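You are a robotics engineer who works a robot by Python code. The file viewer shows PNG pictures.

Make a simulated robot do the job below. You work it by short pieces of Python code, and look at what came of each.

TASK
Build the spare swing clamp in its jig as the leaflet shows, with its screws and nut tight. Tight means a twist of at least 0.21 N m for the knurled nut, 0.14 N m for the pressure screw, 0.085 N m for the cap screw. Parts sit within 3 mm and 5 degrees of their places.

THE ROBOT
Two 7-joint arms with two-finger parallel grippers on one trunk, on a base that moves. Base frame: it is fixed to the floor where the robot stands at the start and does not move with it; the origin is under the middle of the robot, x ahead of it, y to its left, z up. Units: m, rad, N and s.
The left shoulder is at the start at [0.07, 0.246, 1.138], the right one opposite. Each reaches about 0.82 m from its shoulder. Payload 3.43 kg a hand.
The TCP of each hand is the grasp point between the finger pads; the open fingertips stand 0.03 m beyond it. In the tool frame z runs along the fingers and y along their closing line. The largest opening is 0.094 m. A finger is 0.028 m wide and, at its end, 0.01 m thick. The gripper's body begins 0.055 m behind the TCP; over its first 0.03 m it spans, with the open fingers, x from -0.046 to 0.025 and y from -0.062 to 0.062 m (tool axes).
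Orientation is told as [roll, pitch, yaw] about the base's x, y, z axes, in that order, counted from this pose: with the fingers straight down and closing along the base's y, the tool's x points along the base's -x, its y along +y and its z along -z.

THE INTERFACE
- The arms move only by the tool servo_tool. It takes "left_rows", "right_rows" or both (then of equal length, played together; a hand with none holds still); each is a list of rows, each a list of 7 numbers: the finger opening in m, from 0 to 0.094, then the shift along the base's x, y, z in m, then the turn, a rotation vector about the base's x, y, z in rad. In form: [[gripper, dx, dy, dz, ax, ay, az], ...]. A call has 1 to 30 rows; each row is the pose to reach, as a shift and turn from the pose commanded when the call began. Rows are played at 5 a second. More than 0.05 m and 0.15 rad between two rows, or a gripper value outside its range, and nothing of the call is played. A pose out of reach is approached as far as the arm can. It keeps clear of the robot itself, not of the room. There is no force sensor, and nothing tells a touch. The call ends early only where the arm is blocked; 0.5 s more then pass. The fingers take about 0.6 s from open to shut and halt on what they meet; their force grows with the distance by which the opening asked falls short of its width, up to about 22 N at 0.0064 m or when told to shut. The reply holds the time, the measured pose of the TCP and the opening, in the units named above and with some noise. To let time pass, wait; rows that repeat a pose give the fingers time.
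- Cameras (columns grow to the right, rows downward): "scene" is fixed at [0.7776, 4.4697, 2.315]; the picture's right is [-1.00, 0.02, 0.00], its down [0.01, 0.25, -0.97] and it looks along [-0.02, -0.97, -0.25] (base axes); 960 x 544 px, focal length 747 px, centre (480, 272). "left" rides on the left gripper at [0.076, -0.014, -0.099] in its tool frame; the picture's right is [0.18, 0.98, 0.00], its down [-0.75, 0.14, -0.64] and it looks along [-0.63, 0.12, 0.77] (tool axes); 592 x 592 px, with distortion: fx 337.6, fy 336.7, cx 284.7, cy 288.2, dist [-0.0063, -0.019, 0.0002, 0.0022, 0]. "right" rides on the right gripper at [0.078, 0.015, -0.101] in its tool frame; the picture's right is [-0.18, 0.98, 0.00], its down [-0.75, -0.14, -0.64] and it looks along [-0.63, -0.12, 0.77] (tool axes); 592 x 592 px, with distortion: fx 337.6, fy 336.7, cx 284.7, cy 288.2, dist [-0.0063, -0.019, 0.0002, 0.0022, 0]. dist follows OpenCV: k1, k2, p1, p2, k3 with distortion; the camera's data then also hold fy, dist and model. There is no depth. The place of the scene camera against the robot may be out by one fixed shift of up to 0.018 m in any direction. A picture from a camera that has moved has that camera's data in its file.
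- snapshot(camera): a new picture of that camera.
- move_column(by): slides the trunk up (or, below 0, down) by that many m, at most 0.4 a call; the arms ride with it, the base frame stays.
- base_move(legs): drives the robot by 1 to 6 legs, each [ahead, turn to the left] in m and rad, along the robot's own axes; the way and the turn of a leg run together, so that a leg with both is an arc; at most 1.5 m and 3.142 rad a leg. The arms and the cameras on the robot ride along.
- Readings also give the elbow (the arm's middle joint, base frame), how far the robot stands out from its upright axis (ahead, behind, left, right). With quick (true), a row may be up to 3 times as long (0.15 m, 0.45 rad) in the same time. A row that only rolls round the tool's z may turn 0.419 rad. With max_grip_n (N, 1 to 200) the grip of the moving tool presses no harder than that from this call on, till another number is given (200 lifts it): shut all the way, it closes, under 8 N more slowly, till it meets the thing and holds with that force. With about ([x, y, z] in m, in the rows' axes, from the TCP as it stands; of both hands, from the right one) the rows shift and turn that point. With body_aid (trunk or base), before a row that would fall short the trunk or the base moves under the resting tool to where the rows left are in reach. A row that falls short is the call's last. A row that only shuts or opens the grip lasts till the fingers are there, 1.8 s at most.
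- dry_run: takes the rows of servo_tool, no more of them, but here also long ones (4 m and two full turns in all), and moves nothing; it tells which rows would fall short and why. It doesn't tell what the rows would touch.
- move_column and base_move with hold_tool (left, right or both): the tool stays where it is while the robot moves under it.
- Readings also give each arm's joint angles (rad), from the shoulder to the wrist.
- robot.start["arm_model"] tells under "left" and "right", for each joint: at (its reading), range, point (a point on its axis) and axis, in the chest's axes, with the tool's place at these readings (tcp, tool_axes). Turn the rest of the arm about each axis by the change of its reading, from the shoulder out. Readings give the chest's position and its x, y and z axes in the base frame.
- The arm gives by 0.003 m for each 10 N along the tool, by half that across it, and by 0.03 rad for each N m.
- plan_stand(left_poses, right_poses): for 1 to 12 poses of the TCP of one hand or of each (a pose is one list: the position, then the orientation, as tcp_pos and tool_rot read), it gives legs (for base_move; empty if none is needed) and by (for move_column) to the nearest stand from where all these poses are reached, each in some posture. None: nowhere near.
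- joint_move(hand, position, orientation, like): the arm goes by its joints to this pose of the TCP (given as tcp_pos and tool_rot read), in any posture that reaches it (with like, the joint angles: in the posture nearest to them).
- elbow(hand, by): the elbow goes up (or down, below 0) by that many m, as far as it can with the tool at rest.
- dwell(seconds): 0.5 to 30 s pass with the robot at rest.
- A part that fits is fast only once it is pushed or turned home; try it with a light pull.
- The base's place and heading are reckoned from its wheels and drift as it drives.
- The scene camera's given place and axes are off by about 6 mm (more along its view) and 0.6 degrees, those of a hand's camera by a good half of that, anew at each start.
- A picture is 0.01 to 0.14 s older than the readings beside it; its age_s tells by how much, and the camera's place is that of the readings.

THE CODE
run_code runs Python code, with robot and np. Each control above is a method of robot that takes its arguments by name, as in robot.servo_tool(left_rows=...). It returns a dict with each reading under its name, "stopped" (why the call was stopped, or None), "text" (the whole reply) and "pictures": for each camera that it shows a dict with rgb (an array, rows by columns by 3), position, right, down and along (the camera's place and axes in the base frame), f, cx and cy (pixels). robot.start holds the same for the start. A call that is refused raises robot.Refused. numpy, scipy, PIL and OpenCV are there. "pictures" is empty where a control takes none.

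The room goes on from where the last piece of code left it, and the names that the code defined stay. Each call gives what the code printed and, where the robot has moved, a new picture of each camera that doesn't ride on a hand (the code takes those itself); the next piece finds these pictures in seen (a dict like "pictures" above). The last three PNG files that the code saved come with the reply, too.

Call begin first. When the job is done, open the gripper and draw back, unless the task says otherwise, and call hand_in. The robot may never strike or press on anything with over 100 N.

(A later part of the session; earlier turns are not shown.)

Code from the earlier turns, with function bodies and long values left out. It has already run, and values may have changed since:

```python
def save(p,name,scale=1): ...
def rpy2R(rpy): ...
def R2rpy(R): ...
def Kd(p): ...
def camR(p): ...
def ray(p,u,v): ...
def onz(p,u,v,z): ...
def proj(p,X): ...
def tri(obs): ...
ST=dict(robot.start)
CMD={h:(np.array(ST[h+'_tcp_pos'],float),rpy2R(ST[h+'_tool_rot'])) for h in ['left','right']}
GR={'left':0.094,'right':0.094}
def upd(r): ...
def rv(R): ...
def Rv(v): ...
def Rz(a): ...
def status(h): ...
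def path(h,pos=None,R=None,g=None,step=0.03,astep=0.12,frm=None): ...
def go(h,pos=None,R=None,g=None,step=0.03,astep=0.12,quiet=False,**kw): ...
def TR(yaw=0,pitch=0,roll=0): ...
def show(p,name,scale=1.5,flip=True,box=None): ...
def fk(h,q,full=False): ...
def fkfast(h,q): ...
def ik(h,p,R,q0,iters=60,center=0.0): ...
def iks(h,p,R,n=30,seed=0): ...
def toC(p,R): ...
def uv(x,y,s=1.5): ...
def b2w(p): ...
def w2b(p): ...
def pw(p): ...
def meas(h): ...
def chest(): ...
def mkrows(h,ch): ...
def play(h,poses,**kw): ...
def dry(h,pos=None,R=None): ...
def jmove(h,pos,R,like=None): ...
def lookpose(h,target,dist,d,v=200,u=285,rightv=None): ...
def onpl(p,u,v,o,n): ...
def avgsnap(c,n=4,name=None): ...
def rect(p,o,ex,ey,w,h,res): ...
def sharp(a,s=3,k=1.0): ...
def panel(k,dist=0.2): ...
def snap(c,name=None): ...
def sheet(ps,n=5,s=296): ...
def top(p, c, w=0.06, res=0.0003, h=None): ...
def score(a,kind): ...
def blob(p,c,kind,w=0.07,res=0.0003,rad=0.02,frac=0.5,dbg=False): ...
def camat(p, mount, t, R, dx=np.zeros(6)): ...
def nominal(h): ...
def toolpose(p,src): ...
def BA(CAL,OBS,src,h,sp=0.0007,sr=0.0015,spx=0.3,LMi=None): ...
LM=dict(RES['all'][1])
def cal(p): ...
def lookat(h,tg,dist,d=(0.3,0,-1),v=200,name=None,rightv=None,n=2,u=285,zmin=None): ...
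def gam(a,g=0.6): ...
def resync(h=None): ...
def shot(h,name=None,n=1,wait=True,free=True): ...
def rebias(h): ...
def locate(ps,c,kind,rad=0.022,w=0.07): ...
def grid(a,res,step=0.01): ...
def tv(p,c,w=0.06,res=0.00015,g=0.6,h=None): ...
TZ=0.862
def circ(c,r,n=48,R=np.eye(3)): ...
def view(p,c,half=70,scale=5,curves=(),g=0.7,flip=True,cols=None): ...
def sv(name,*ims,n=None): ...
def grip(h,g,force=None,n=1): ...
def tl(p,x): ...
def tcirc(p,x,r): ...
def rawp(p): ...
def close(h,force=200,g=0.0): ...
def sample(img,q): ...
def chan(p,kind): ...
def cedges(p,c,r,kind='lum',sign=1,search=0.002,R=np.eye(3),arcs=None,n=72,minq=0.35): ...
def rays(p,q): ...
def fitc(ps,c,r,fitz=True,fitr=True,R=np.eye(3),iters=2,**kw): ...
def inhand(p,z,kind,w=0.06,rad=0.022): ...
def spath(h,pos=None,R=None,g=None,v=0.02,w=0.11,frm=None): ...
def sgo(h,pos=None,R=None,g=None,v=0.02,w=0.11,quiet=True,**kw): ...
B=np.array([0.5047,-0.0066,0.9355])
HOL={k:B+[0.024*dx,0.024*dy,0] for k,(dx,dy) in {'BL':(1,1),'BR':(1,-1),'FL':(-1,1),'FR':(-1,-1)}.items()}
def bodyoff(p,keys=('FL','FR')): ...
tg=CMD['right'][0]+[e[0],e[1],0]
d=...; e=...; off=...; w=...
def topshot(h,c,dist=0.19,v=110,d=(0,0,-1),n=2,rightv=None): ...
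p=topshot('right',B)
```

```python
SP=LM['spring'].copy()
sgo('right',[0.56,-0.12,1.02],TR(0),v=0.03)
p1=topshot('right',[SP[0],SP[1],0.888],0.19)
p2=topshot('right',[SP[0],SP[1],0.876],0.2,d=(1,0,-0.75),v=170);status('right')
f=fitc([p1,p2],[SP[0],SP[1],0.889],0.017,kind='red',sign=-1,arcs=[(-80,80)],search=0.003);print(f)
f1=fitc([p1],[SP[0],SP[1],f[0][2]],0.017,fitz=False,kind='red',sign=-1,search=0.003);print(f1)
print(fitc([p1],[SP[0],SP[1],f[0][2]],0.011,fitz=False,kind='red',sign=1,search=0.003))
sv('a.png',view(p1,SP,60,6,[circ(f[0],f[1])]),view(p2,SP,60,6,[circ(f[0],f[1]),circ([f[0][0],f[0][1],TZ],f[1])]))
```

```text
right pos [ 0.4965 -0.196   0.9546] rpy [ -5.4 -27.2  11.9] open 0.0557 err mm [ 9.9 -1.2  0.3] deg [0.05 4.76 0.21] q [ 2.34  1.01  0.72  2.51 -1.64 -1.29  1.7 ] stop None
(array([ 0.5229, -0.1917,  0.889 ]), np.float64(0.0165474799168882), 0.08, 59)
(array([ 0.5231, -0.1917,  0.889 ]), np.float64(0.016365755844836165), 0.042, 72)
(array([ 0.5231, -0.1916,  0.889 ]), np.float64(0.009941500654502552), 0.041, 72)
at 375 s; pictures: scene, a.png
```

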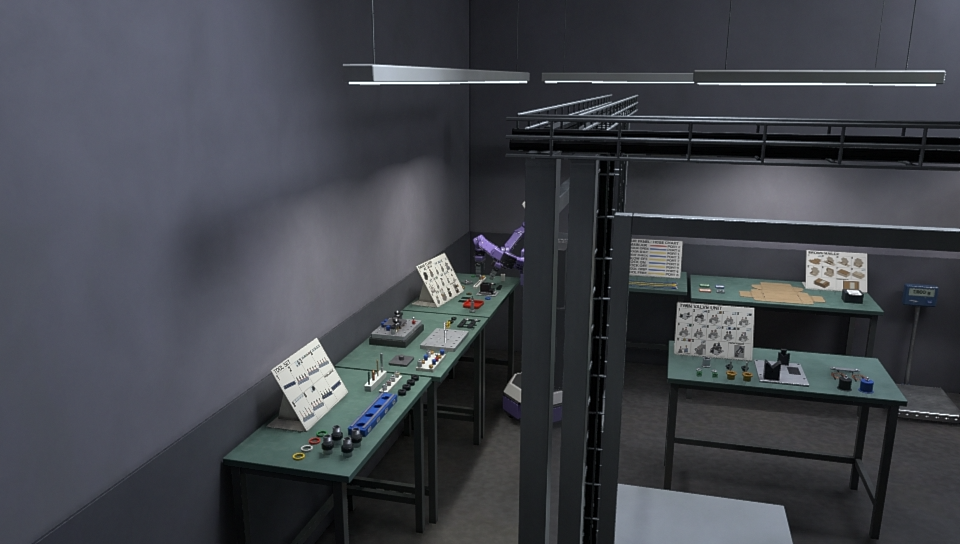

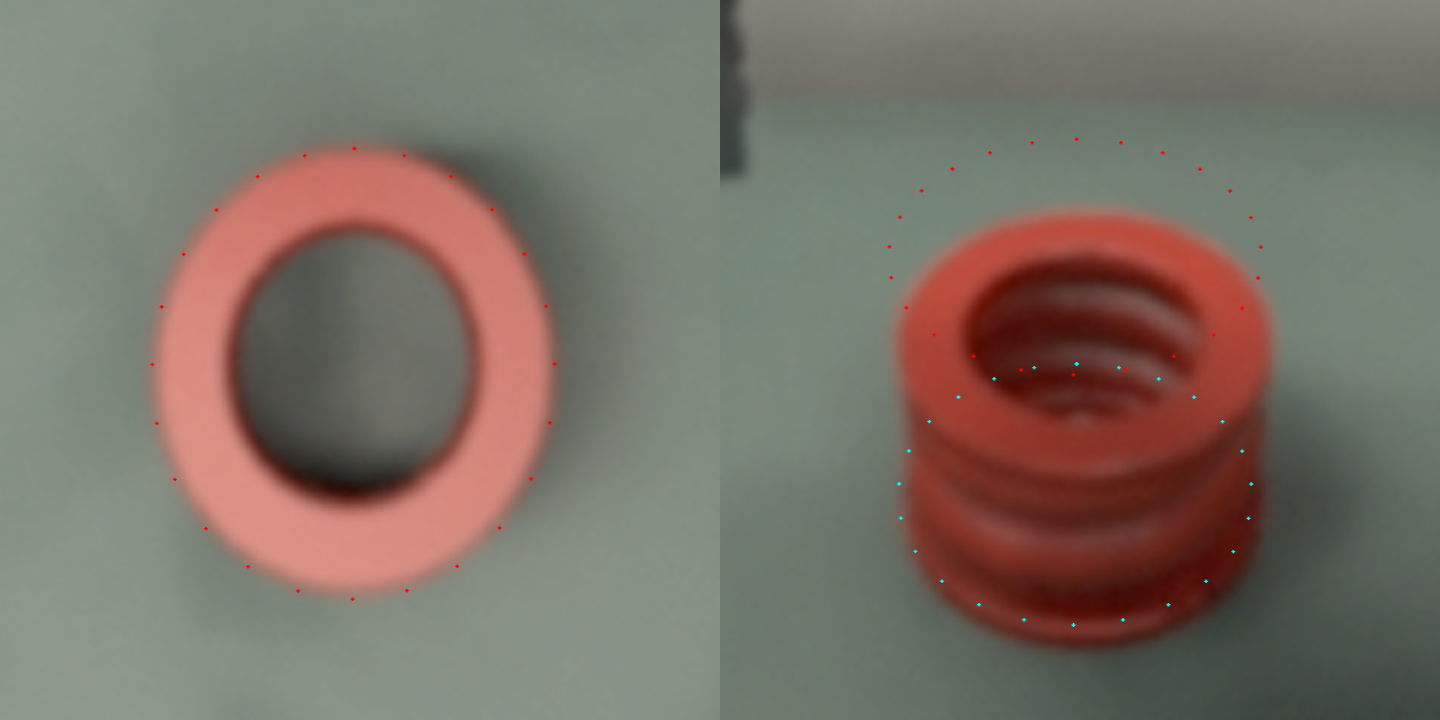

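```python
print(ST['text'][:300])
def play(h,poses,contact=False,**kw):
    for i in range(0,len(poses),30):
        ch=poses[i:i+30]
        r=upd(robot.servo_tool(**{h+'_rows':mkrows(h,ch)},**kw))
        GR[h]=ch[-1][0];ST['lastplay']=r['text']
        extra=[l for l in r['text'].split('\n') if 'short' in l or 'block' in l]
        if r['stopped'] or extra:
            print('STOPPED',r['stopped'],extra);resync(h);return r
        CMD[h]=(np.array(ch[-1][1],float),ch[-1][2])
    t,R=meas(h);e=np.linalg.norm(t-CMD[h][0]);ea=np.degrees(np.linalg.norm(rv(R@CMD[h][1].T)))
    if not contact and (e>0.004 or ea>1.2): print('WARN off',h,((t-CMD[h][0])*1000).round(1),round(ea,2))
    return r
p2['cmd']=toolpose(rawp(p2),'two');p2=cal(p2)
f=fitc([p1,p2],[0.5231,-0.1917,0.885],0.0167,kind='red',sign=-1,arcs=[(-80,80)],search=0.004);print(f)
sv('a.png',view(p2,SP,60,6,[circ(f[0],f[1]),circ([f[0][0],f[0][1],TZ],f[1])]))
resync('right')
sgo('right',[0.53,-0.19,1.0],TR(0));shot('right');status('right')
sgo('right',[0.523,-0.192,0.96],TR(0));shot('right');status('right')
sgo('right',[0.523,-0.192,0.935],TR(0));p=shot('right');rebias('right')
```

```text
time: 375.0
left_tcp_pos: [0.6405, -0.2536, 1.1]
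left_tool_rot: [0.001, -0.002, -0.278]
left_opening: 0.0941
left_joint angles: [2.681, 1.255, 0.85, 2.201, -0.421, -2.082, 1.574]
left_elbow: [0.4814, 0.0354, 1.2364]
right_tcp_pos: [0.5329, -0.7157, 0.9546]
right_tool_rot: [-0.095, -0.475, -0.071]
ri
(array([ 0.5231, -0.1918,  0.8806]), np.float64(0.017086924100242634), 0.076, 66)
right pos [ 0.5302 -0.1888  0.9994] rpy [-0.1 -0.1 -0.1] open 0.0557 err mm [ 0.2  1.2 -0.6] deg [-0.11 -0.06 -0.1 ] q [ 2.34  0.8   0.85  2.05 -0.73 -1.48  1.42] stop None
right pos [ 0.5222 -0.1908  0.9603] rpy [ 0.  -0.1 -0.1] open 0.0557 err mm [-0.8  1.2  0.3] deg [-0.   -0.06 -0.1 ] q [ 2.28  0.8   0.8   2.09 -0.86 -1.37  1.42] stop None
rebias right [ 0.2  1.  -0.4  0.7 -1.6  2. ] 3 [0.2 0.1 0.4 0.9 0.6 0.5]
at 380 s; pictures: scene, a.png
```

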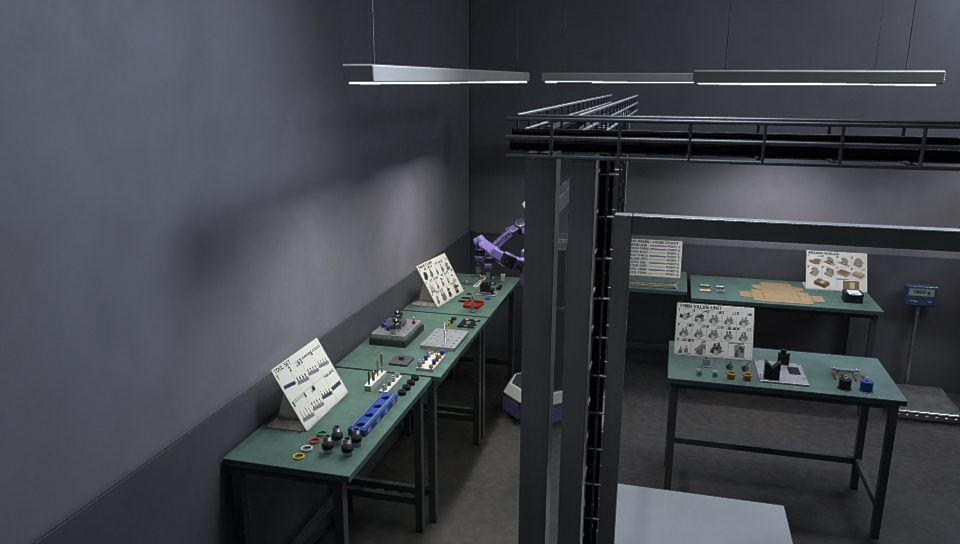

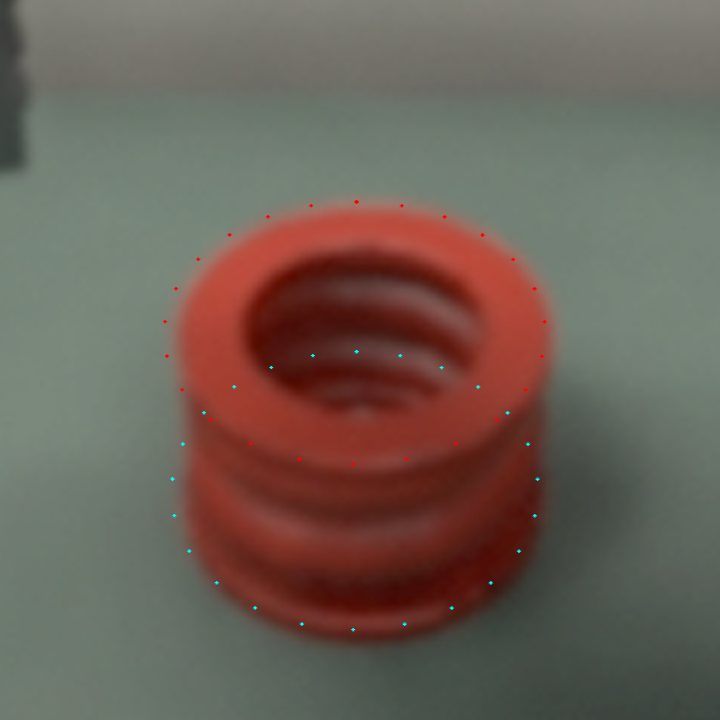

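```python
f=fitc([p1,p],[0.5231,-0.1917,0.885],0.0167,kind='red',sign=-1,arcs=[(-80,80)],search=0.004);print(f)
print(fitc([p],[0.5231,-0.1917,TZ],0.017,kind='red',sign=-1,arcs=[(120,240)],search=0.004,fitz=False,fitr=False))
sv('a.png',view(p,SP,70,6,[circ(f[0],f[1]),circ([f[0][0],f[0][1],TZ],f[1])]))
```

```text
(array([ 0.523 , -0.1919,  0.8803]), np.float64(0.01717691802056475), 0.103, 66)
(array([ 0.5231, -0.1918,  0.862 ]), 0.017, 0.045, 24)
at 380 s; pictures: a.png
```

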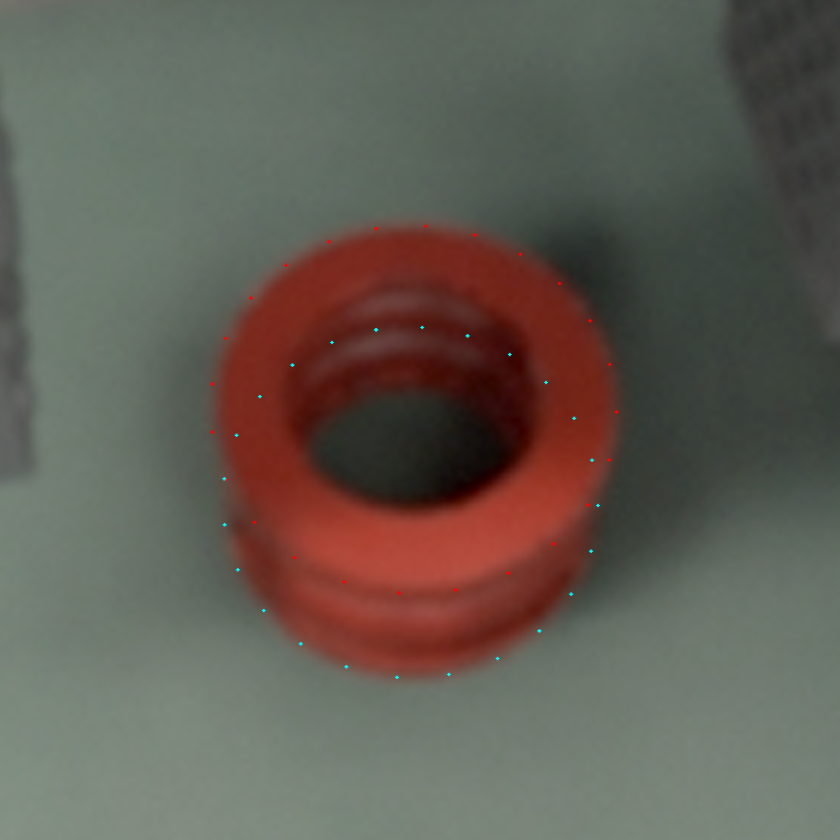

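```python
SP=np.array([0.5231,-0.1918,TZ])
sgo('right',SP+[0,0,0.039],TR(0),g=0.048,v=0.01)
print(close('right'))
sgo('right',SP+[0,0,0.05],v=0.004);p=shot('right');print(ST['right_opening'])
def incirc(p,x,r,**kw):
    t,R=p['tool'];f=fitc(p,tl(p,x),r,fitz=False,R=R,**kw)
    return None if f is None else (R.T@(f[0]-t),f[1],f[2],f[3])
print(incirc(p,[0,0,0.020],0.017,kind='red',sign=-1,arcs=[(130,230)],search=0.003,fitr=False))
a=view(p,tl(p,[0,0,0.03]),80,5,[tcirc(p,[0,0,0.020],0.017),tcirc(p,[0,0,0.039],0.017)])
assert ST['right_opening']>0.03
sgo('right',[SP[0],SP[1],1.0],v=0.015);sgo('right',[B[0],B[1],1.0]);sgo('right',[B[0],B[1],B[2]+0.045],v=0.008)
p=shot('right',n=2);off,d=bodyoff(p);print(d*1000,(p['tool'][0]-off-B)*1000)
sv('a.png',a,view(p,tl(p,[0,0,0.035]),100,4,[tcirc(p,[0,0,0.020],0.017),tcirc(p,[0,0,0.039],0.017),circ(B+off,0.0203)]))
```

```text
0.0331
0.0331
(array([0.0013, 0.0004, 0.02  ]), 0.017, 0.101, 21)
[[-0.3082  0.2626  0.    ]
 [-0.6899  0.3537  0.    ]] [ 1.1507  0.5837 44.9574]
at 392 s; pictures: scene, a.png
```

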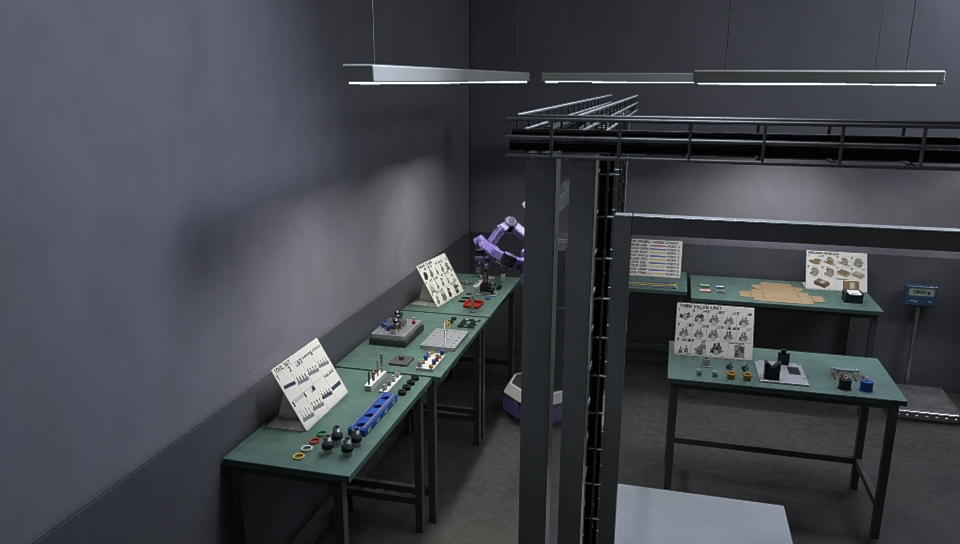

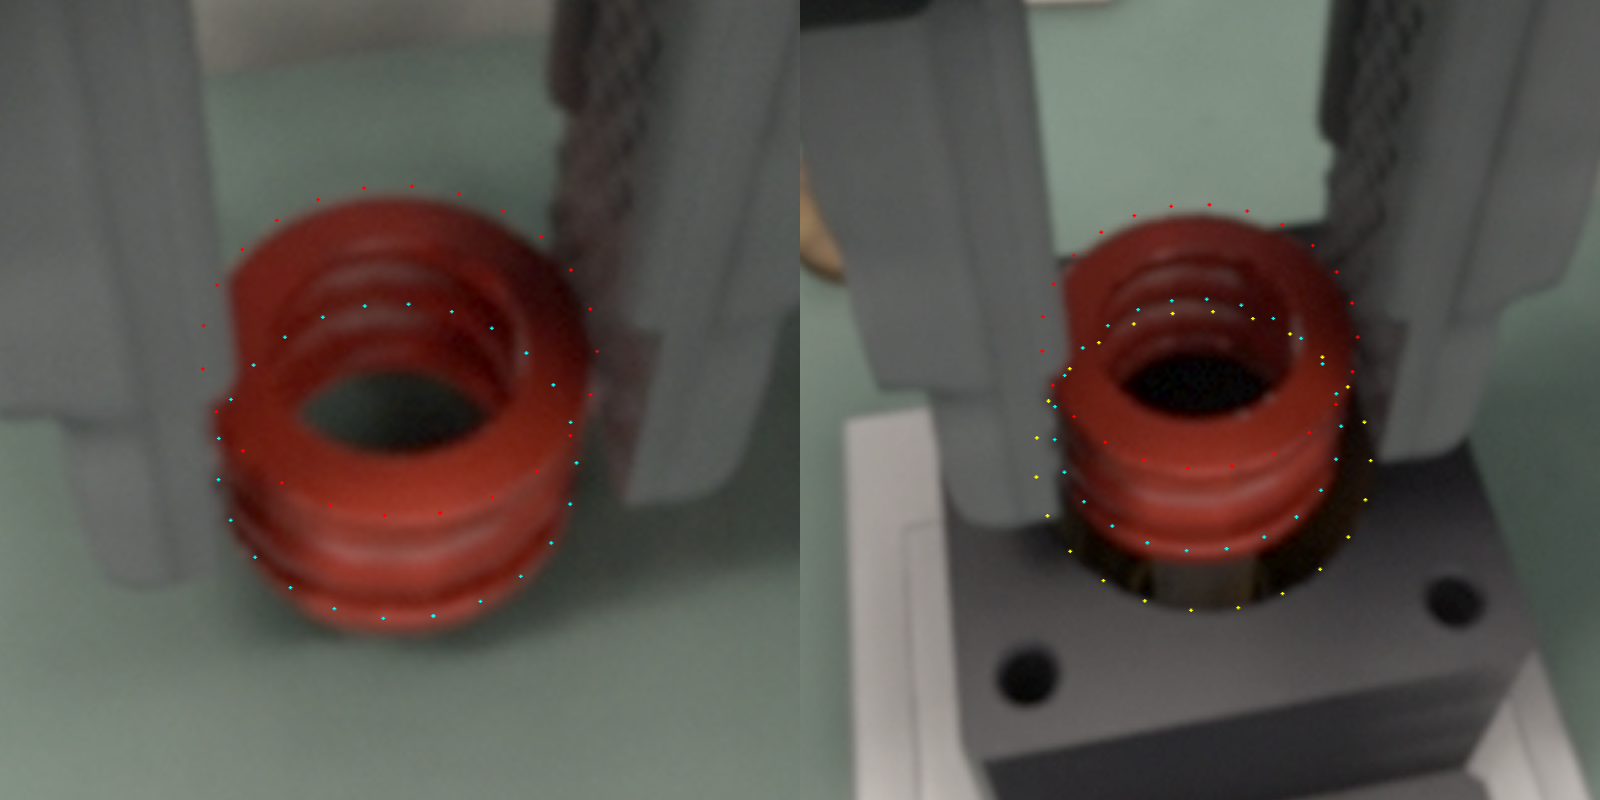

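```python
tg=CMD['right'][0]+[-0.0003,-0.0004,0];tg[2]=B[2]+0.0315
sgo('right',tg,v=0.004)
p=shot('right');off,d=bodyoff(p);print((p['tool'][0]-off-B)*1000)
a=view(p,tl(p,[0,0,0.035]),100,4,[circ(B+off,0.0203)])
grip('right',0.05);upd(robot.dwell(seconds=0.5))
sgo('right',CMD['right'][0]+[0,0,0.04])
p=topshot('right',B)
print(fitc(p,B-[0,0,0.021],0.017,kind='red',sign=-1,fitz=False))
sv('a.png',a,view(p,B,66,6,[circ(B,0.0203),circ(B-[0,0,0.021],0.017),circ(B-[0,0,0.021],0.0105)],g=0.7))
```

```text
[ 0.732  -0.3836 31.8045]
(array([ 0.5052, -0.0071,  0.9145]), np.float64(0.017287488159092226), 0.143, 72)
at 398 s; pictures: scene, a.png
```

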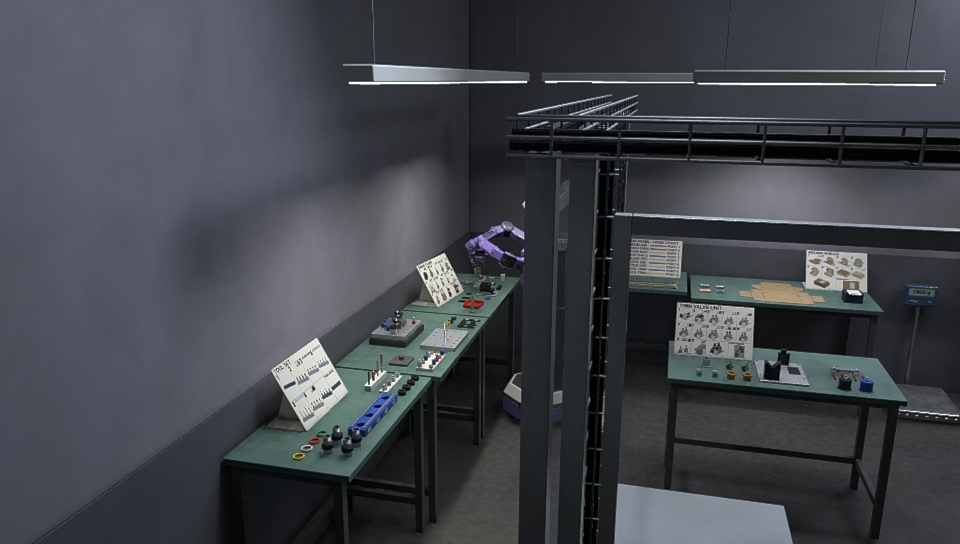

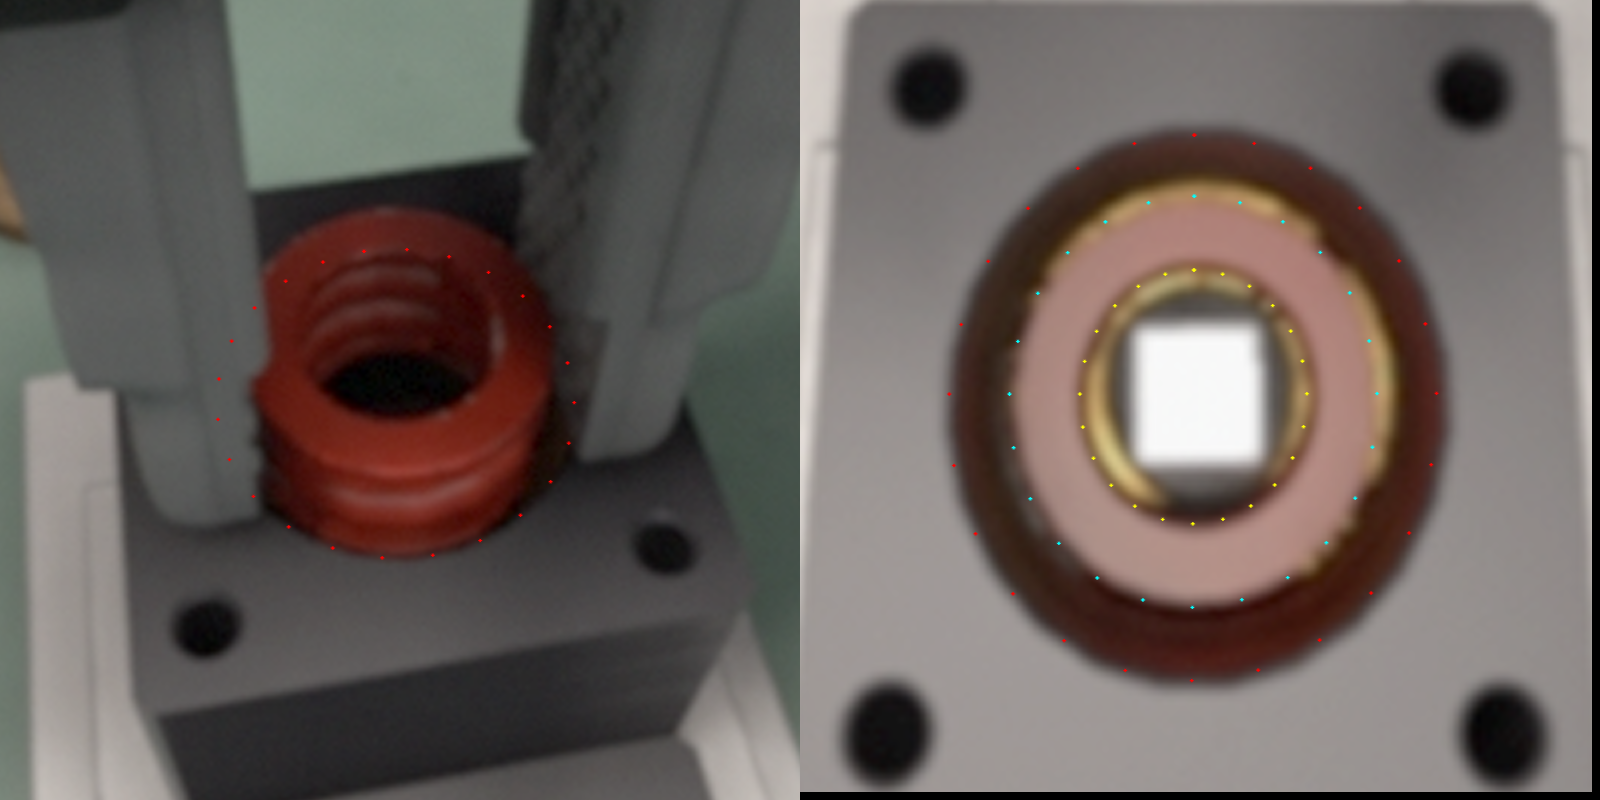

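```python
sgo('right',[0.52,-0.25,1.08],TR(0),v=0.04,w=0.14)
def topshot(h,c,dist=0.19,v=110,d=(0,0,-1),n=2,rightv=None):
    t,R=lookpose(h,c,dist,d,v=v,rightv=rightv);dd=dry(h,t,R)
    if 'every' not in dd: print(dd[:150]);return None
    sgo(h,t,R,v=0.03,w=0.14);return shot(h,n=n)
RD=np.array([0.484,0.428,0.92])
sgo('left',[0.52,0.38,1.1],TR(0));shot('left')
r1=topshot('left',RD+[0,0,0.03],0.2)
r2=topshot('left',RD,0.25,d=(0.1,1,-0.6),v=170,rightv=(-1,0,0))
r3=topshot('left',RD,0.25,d=(0.7,0.7,-0.8),v=170,rightv=(-1,1,0))
rebias('left')
sv('a.png',*[view(p,RD,100,3) for p in [r1,r2,r3] if p])
```

```text
left hand would fall short: row 1 (row 1: joint 1, 4 at its end (1 is at the shoulder); short by 0.032 m and 0.436 rad; the last pose is in reach with
rebias left [-0.2 -0.8 -0.1  1.6 -0.3  0.6] 4 [0.5 0.6 0.3 2.4 1.3 1.8]
at 409 s; pictures: scene, a.png
```

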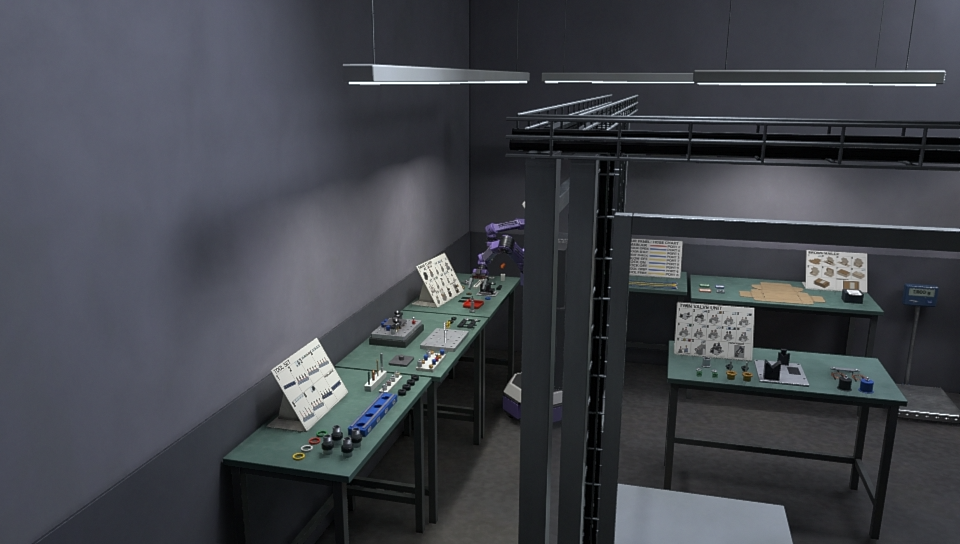

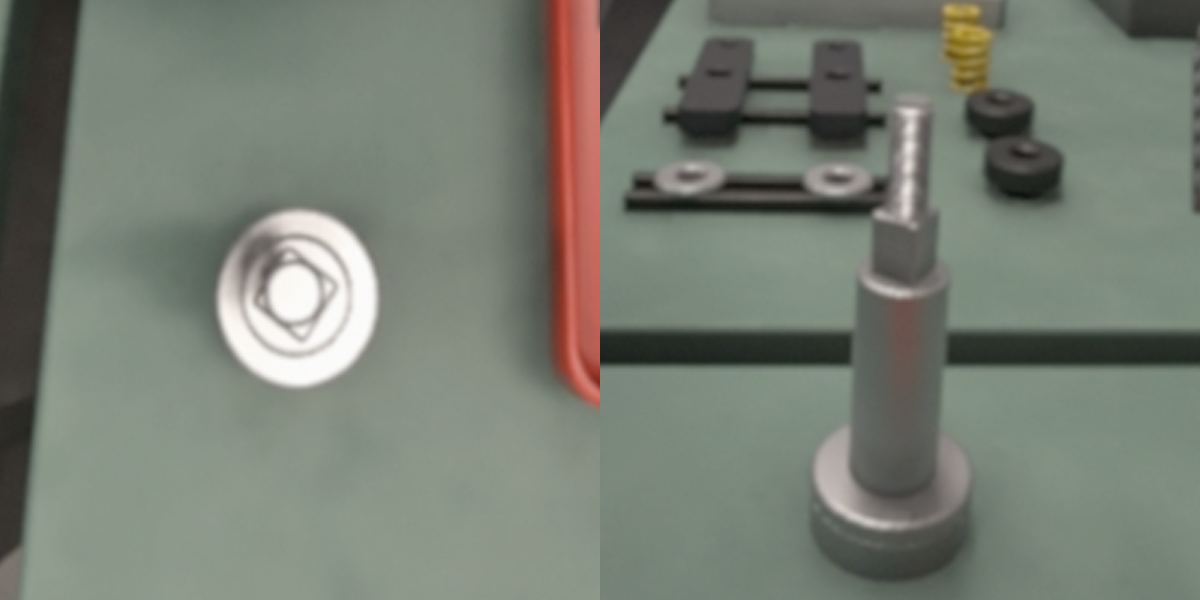

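```python
f=fitc(r1,[0.484,0.428,0.877],0.0195,sign=-1,fitz=False,search=0.004);print(f)
RC=f[0].copy()
a=tv(r1,[RC[0],RC[1],0.95],0.04,0.00006,g=1.5)
b=grid(gam(rect(r2,[RC[0],RC[1],0.92],[1,0,0],[0,0,-1],0.08,0.14,0.00015),0.8),0.00015)
sv('a.png',a,b);print(r2['position'],r1['position'])
```

```text
(array([0.4851, 0.4287, 0.877 ]), np.float64(0.01896869322419128), 0.107, 72)
[0.4621 0.2135 1.0482] [0.4842 0.427  1.1498]
at 409 s; pictures: a.png
```

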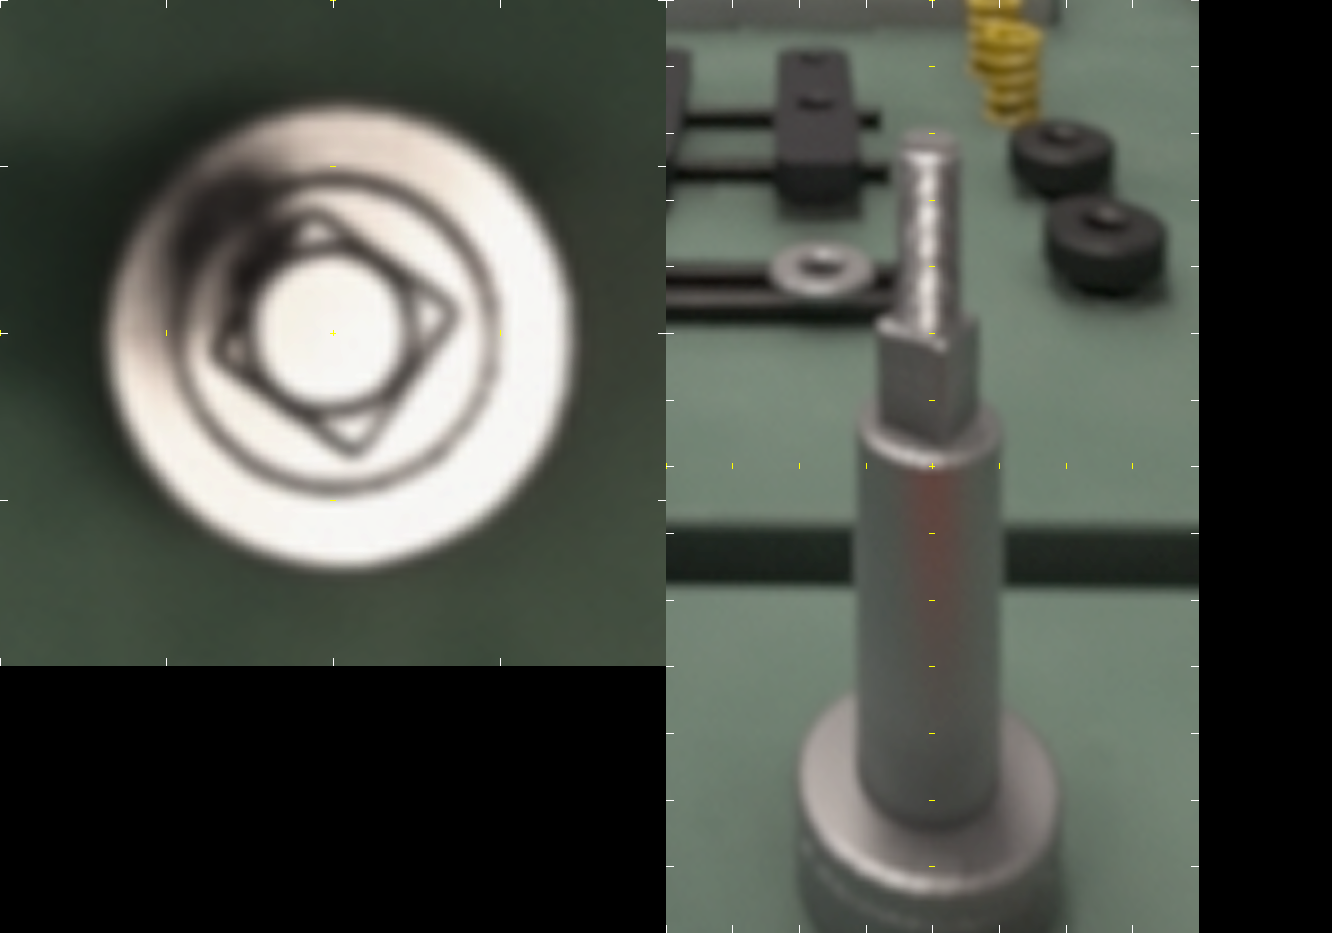

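```python
RC=np.array([0.4851,0.4288,TZ])
sgo('left',[0.49,0.36,1.06],TR(30),v=0.03,w=0.14)
print(dry('left',RC+[0,0,0.096],TR(-35.7)),dry('left',RC+[0,0,0.096],TR(54.3)))
sgo('left',RC+[0,0,0.17],TR(-35.7),g=0.035,v=0.03,w=0.14,quiet=False)
p=shot('left')
sgo('left',RC+[0,0,0.125],v=0.01);p=shot('left',n=2)
def sq(c,s,a=0,R=np.eye(3)):
    return np.array(c)+(np.array([[1,1,0],[1,-1,0],[-1,-1,0],[-1,1,0],[1,1,0]])*s/2)@Rz(np.radians(a)).T@R.T
print(fitc(p,RC+[0,0,0.013],0.019,sign=0,fitz=False,arcs=[(20,120),(170,280)]))
sv('a.png',view(p,RC+[0,0,0.06],100,4,[circ(RC+[0,0,0.013],0.019),circ(RC+[0,0,0.0635],0.011),sq(RC+[0,0,0.079],0.012,-35.7),circ(RC+[0,0,0.107],0.005,24)]))
```

```text
every row is in reach every row is in reach
left pos [0.4864 0.4301 1.0341] rpy [ -0.1  -0.2 -35.5] open 0.0352 err mm [1.3 1.3 2.1] deg [-0.19 -0.07  0.19] q [ 2.64  1.7   0.78  2.05 -0.65 -2.37  0.69] stop None
(array([0.484 , 0.4292, 0.875 ]), np.float64(0.019303201794913336), 0.065, 33)
at 417 s; pictures: scene, a.png
```

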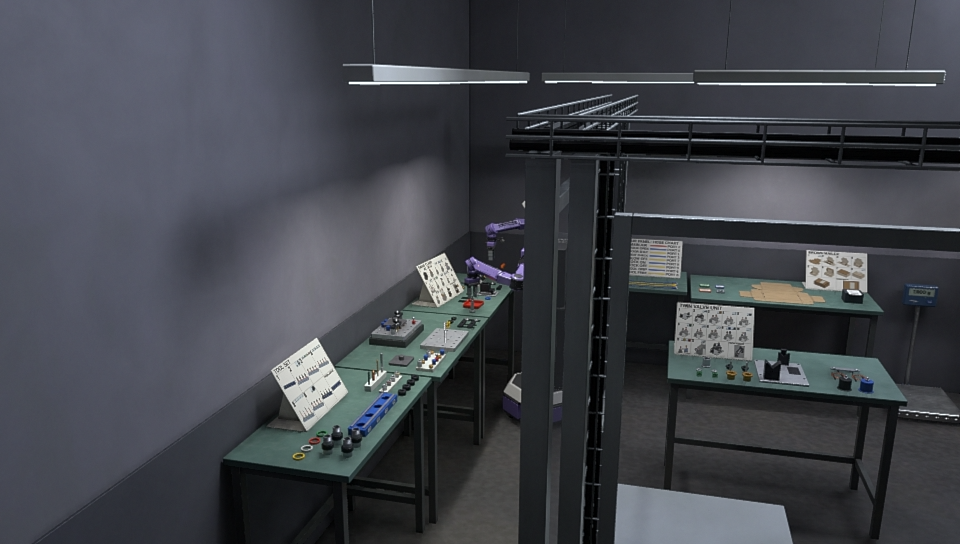

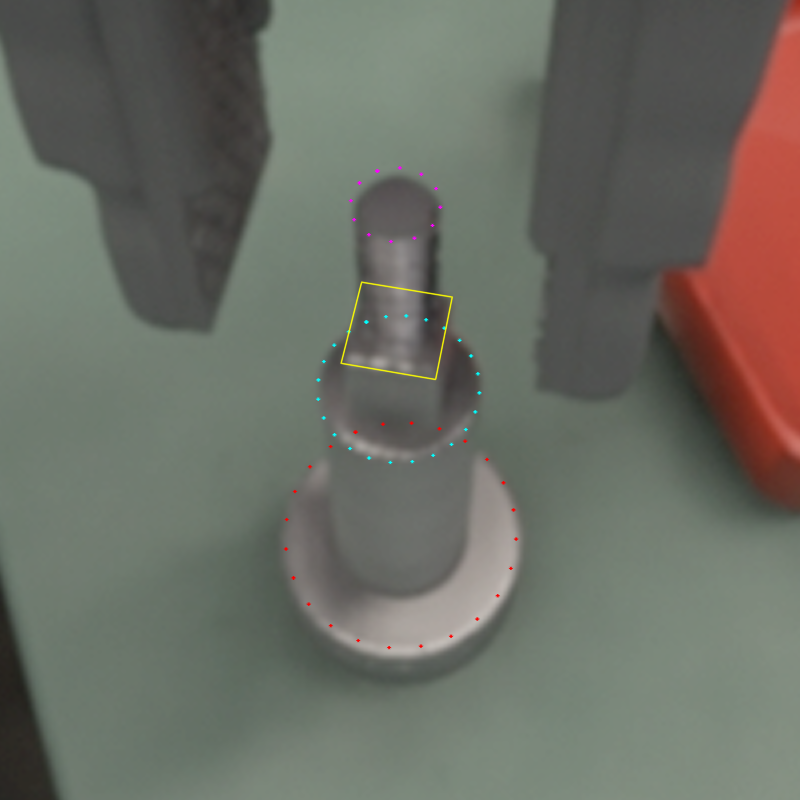

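```python
RC=np.array([0.4848,0.4290,TZ])
sgo('left',RC+[0,0,0.0965],v=0.008,quiet=False)
grip('left',0.02);print(close('left'))
p=shot('left',free=False);a=view(p,tl(p,[0,0,0.05]),100,4,[tcirc(p,[0,0,0.0835],0.0193),tcirc(p,[0,0,0.033],0.011)])
sgo('left',RC+[0,0,0.11],v=0.004);p=shot('left',n=2);print(ST['left_opening']);status('left')
print(incirc(p,[0,0,0.0835],0.0193,sign=0,arcs=[(-100,100)]))
sv('a.png',a,view(p,tl(p,[0,0,0.05]),100,4,[tcirc(p,[0,0,0.0835],0.0193),tcirc(p,[0,0,0.033],0.011)]))
```

```text
left pos [0.4864 0.4278 0.9599] rpy [ -0.1   0.  -35.7] open 0.0352 err mm [ 1.6 -1.2  1.4] deg [-0.05  0.03  0.02] q [ 2.61  1.78  0.63  2.09 -0.94 -2.14  0.52] stop None
0.0116
0.0116
left pos [0.4848 0.4301 0.9727] rpy [ -0.1  -0.1 -35.6] open 0.0116 err mm [0.  1.1 0.7] deg [-0.08 -0.01  0.08] q [ 2.6   1.77  0.67  2.09 -0.89 -2.19  0.56] stop None
(array([ 0.0009, -0.0001,  0.0835]), np.float64(0.01933637776486317), 0.037, 29)
at 423 s; pictures: scene, a.png
```

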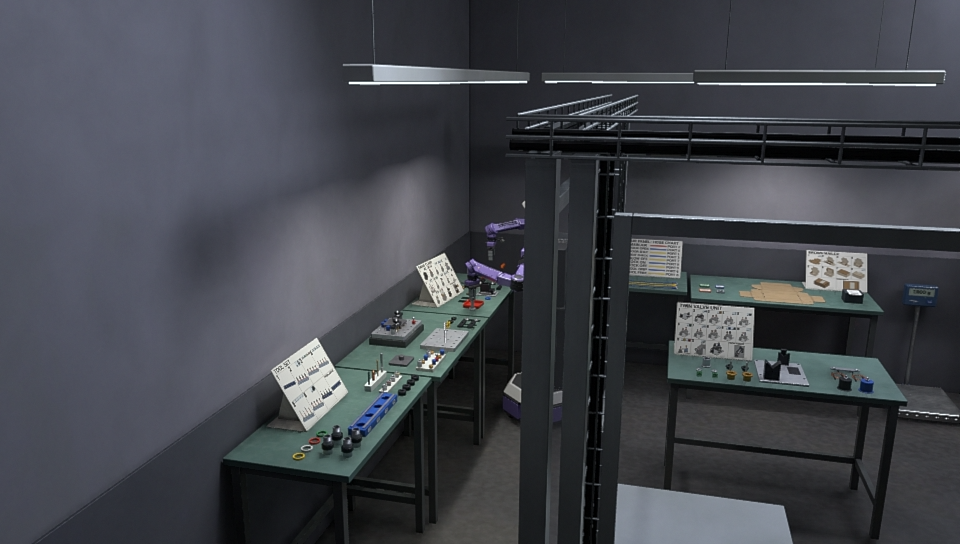

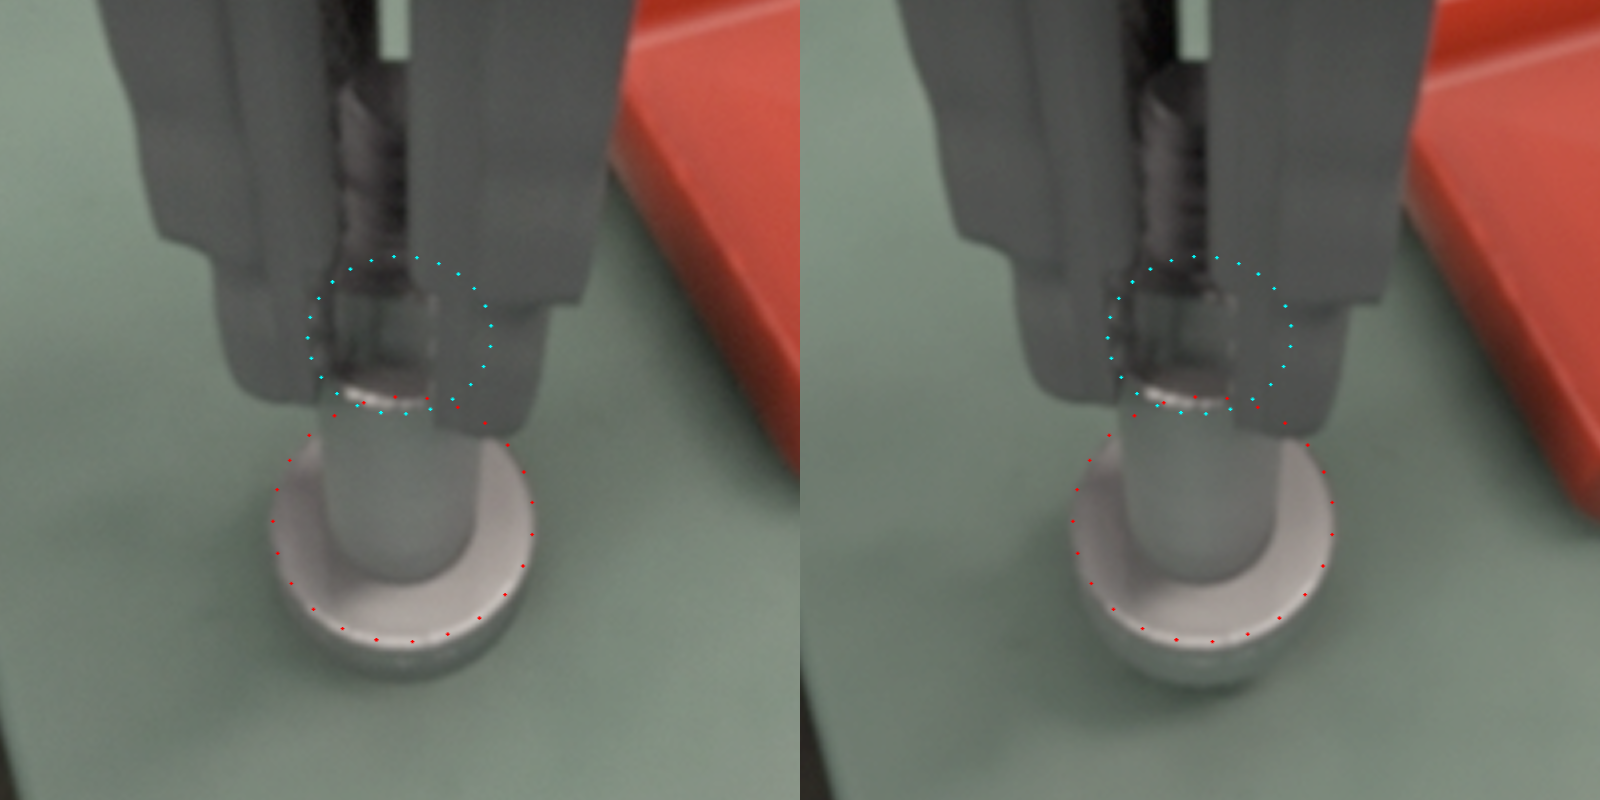

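```python
sgo('left',RC+[0,0,0.2],v=0.015);print(ST['left_opening'])
sgo('left',[B[0]+0.0009,B[1],1.062],TR(0),v=0.025,w=0.08,quiet=False);shot('left')
t,R=lookpose('right',B+[0,0,0.01],0.27,(0.0,1,-0.4),v=170,rightv=(-1,0,0));print(t,np.degrees(R2rpy(R)),dry('right',t,R))
for o in iks('right',*toC(t,R),n=10): print(o[0].round(2),round(o[1],2),o[2].round(2))
status('right')
```

```text
0.0116
left pos [ 0.5056 -0.0065  1.0622] rpy [-0.1 -0.1  0. ] open 0.0116 err mm [-0.   0.1  0.2] deg [-0.11 -0.06  0.01] q [ 2.35  0.27  1.09  1.81 -0.43 -1.48  1.67] stop None
[ 0.5072 -0.1275  1.0375] [-11.2722 -46.5066 105.2606] every row is in reach
[ 1.96  1.23  1.21  2.17 -0.56 -1.05 -0.81] 0.35 [ 0.19 -0.51  0.04]
[ 2.82 -0.04 -0.07  2.17 -2.42  1.27  0.22] 0.15 [ 0.19 -0.24  0.27]
right pos [ 0.5206 -0.2504  1.0796] rpy [-0.1  0.2  0.2] open 0.0501 err mm [ 0.6 -0.4 -0.4] deg [-0.11  0.17  0.19] q [ 2.51  1.    0.88  2.04 -0.52 -1.82  1.41] stop None
at 431 s; pictures: scene
```

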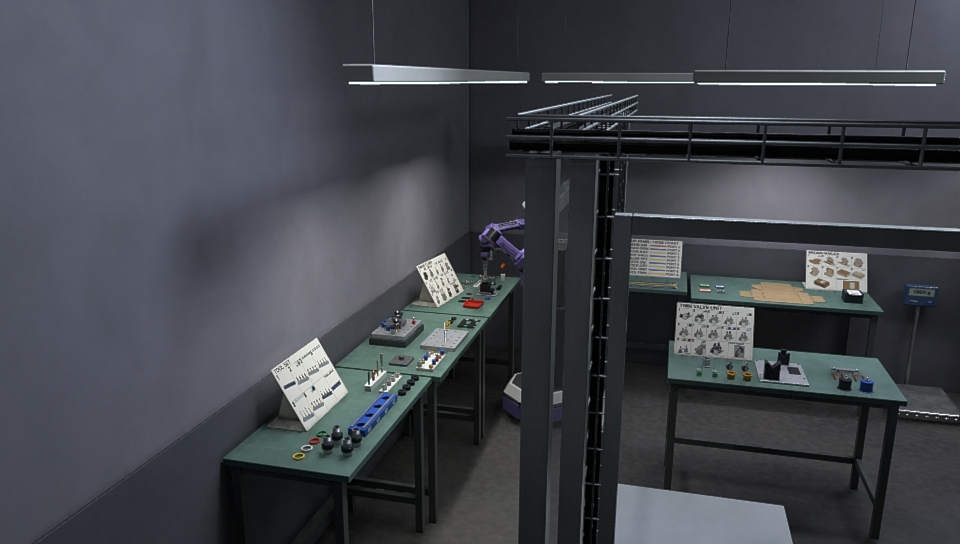

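```python
OBSR=(t,R)
sgo('right',[0.51,-0.2,1.07],TR(70,-20),g=0.094,v=0.03,w=0.14);sgo('right',*OBSR,v=0.03,w=0.14,quiet=False)
sgo('left',[B[0]+0.0009,B[1],B[2]+0.097+0.006],v=0.008)
pl=shot('left',n=2);pr=shot('right',n=2)
offl,d=bodyoff(pl);print('left holes',d*1000)
print('right holes',bodyoff(pr,('FR','BR'))[1]*1000)
pc=tl(pl,[0.0009,0,0.0835]);print((pc-B)*1000)
sv('a.png',view(pl,pc,80,5,[tcirc(pl,[0.0009,0,0.0835],0.0193),circ(B+offl,0.0203)]+[circ(HOL[k]+offl,0.003,24) for k in HOL]),view(pr,pc,57,7,[circ(pc,0.0193),circ(pc-[0,0,0.0135],0.0193),circ(B,0.0203)]+[circ(HOL[k],0.003,24) for k in HOL]))
```

```text
right pos [ 0.507  -0.1267  1.0392] rpy [-11.3 -46.5 105. ] open 0.0938 err mm [-0.3  0.8  1.7] deg [-0.04 -0.02 -0.23] q [ 1.92  1.23  1.26  2.17 -0.58 -1.06 -0.78] stop None
left holes [[ 0.2216 -0.1486  0.    ]
 [ 0.0785 -0.0162  0.    ]]
right holes [[-0.4751  0.9026  0.    ]
 [-0.8436  0.1243  0.    ]]
[ 0.4876  0.0178 19.4899]
at 438 s; pictures: scene, a.png
```

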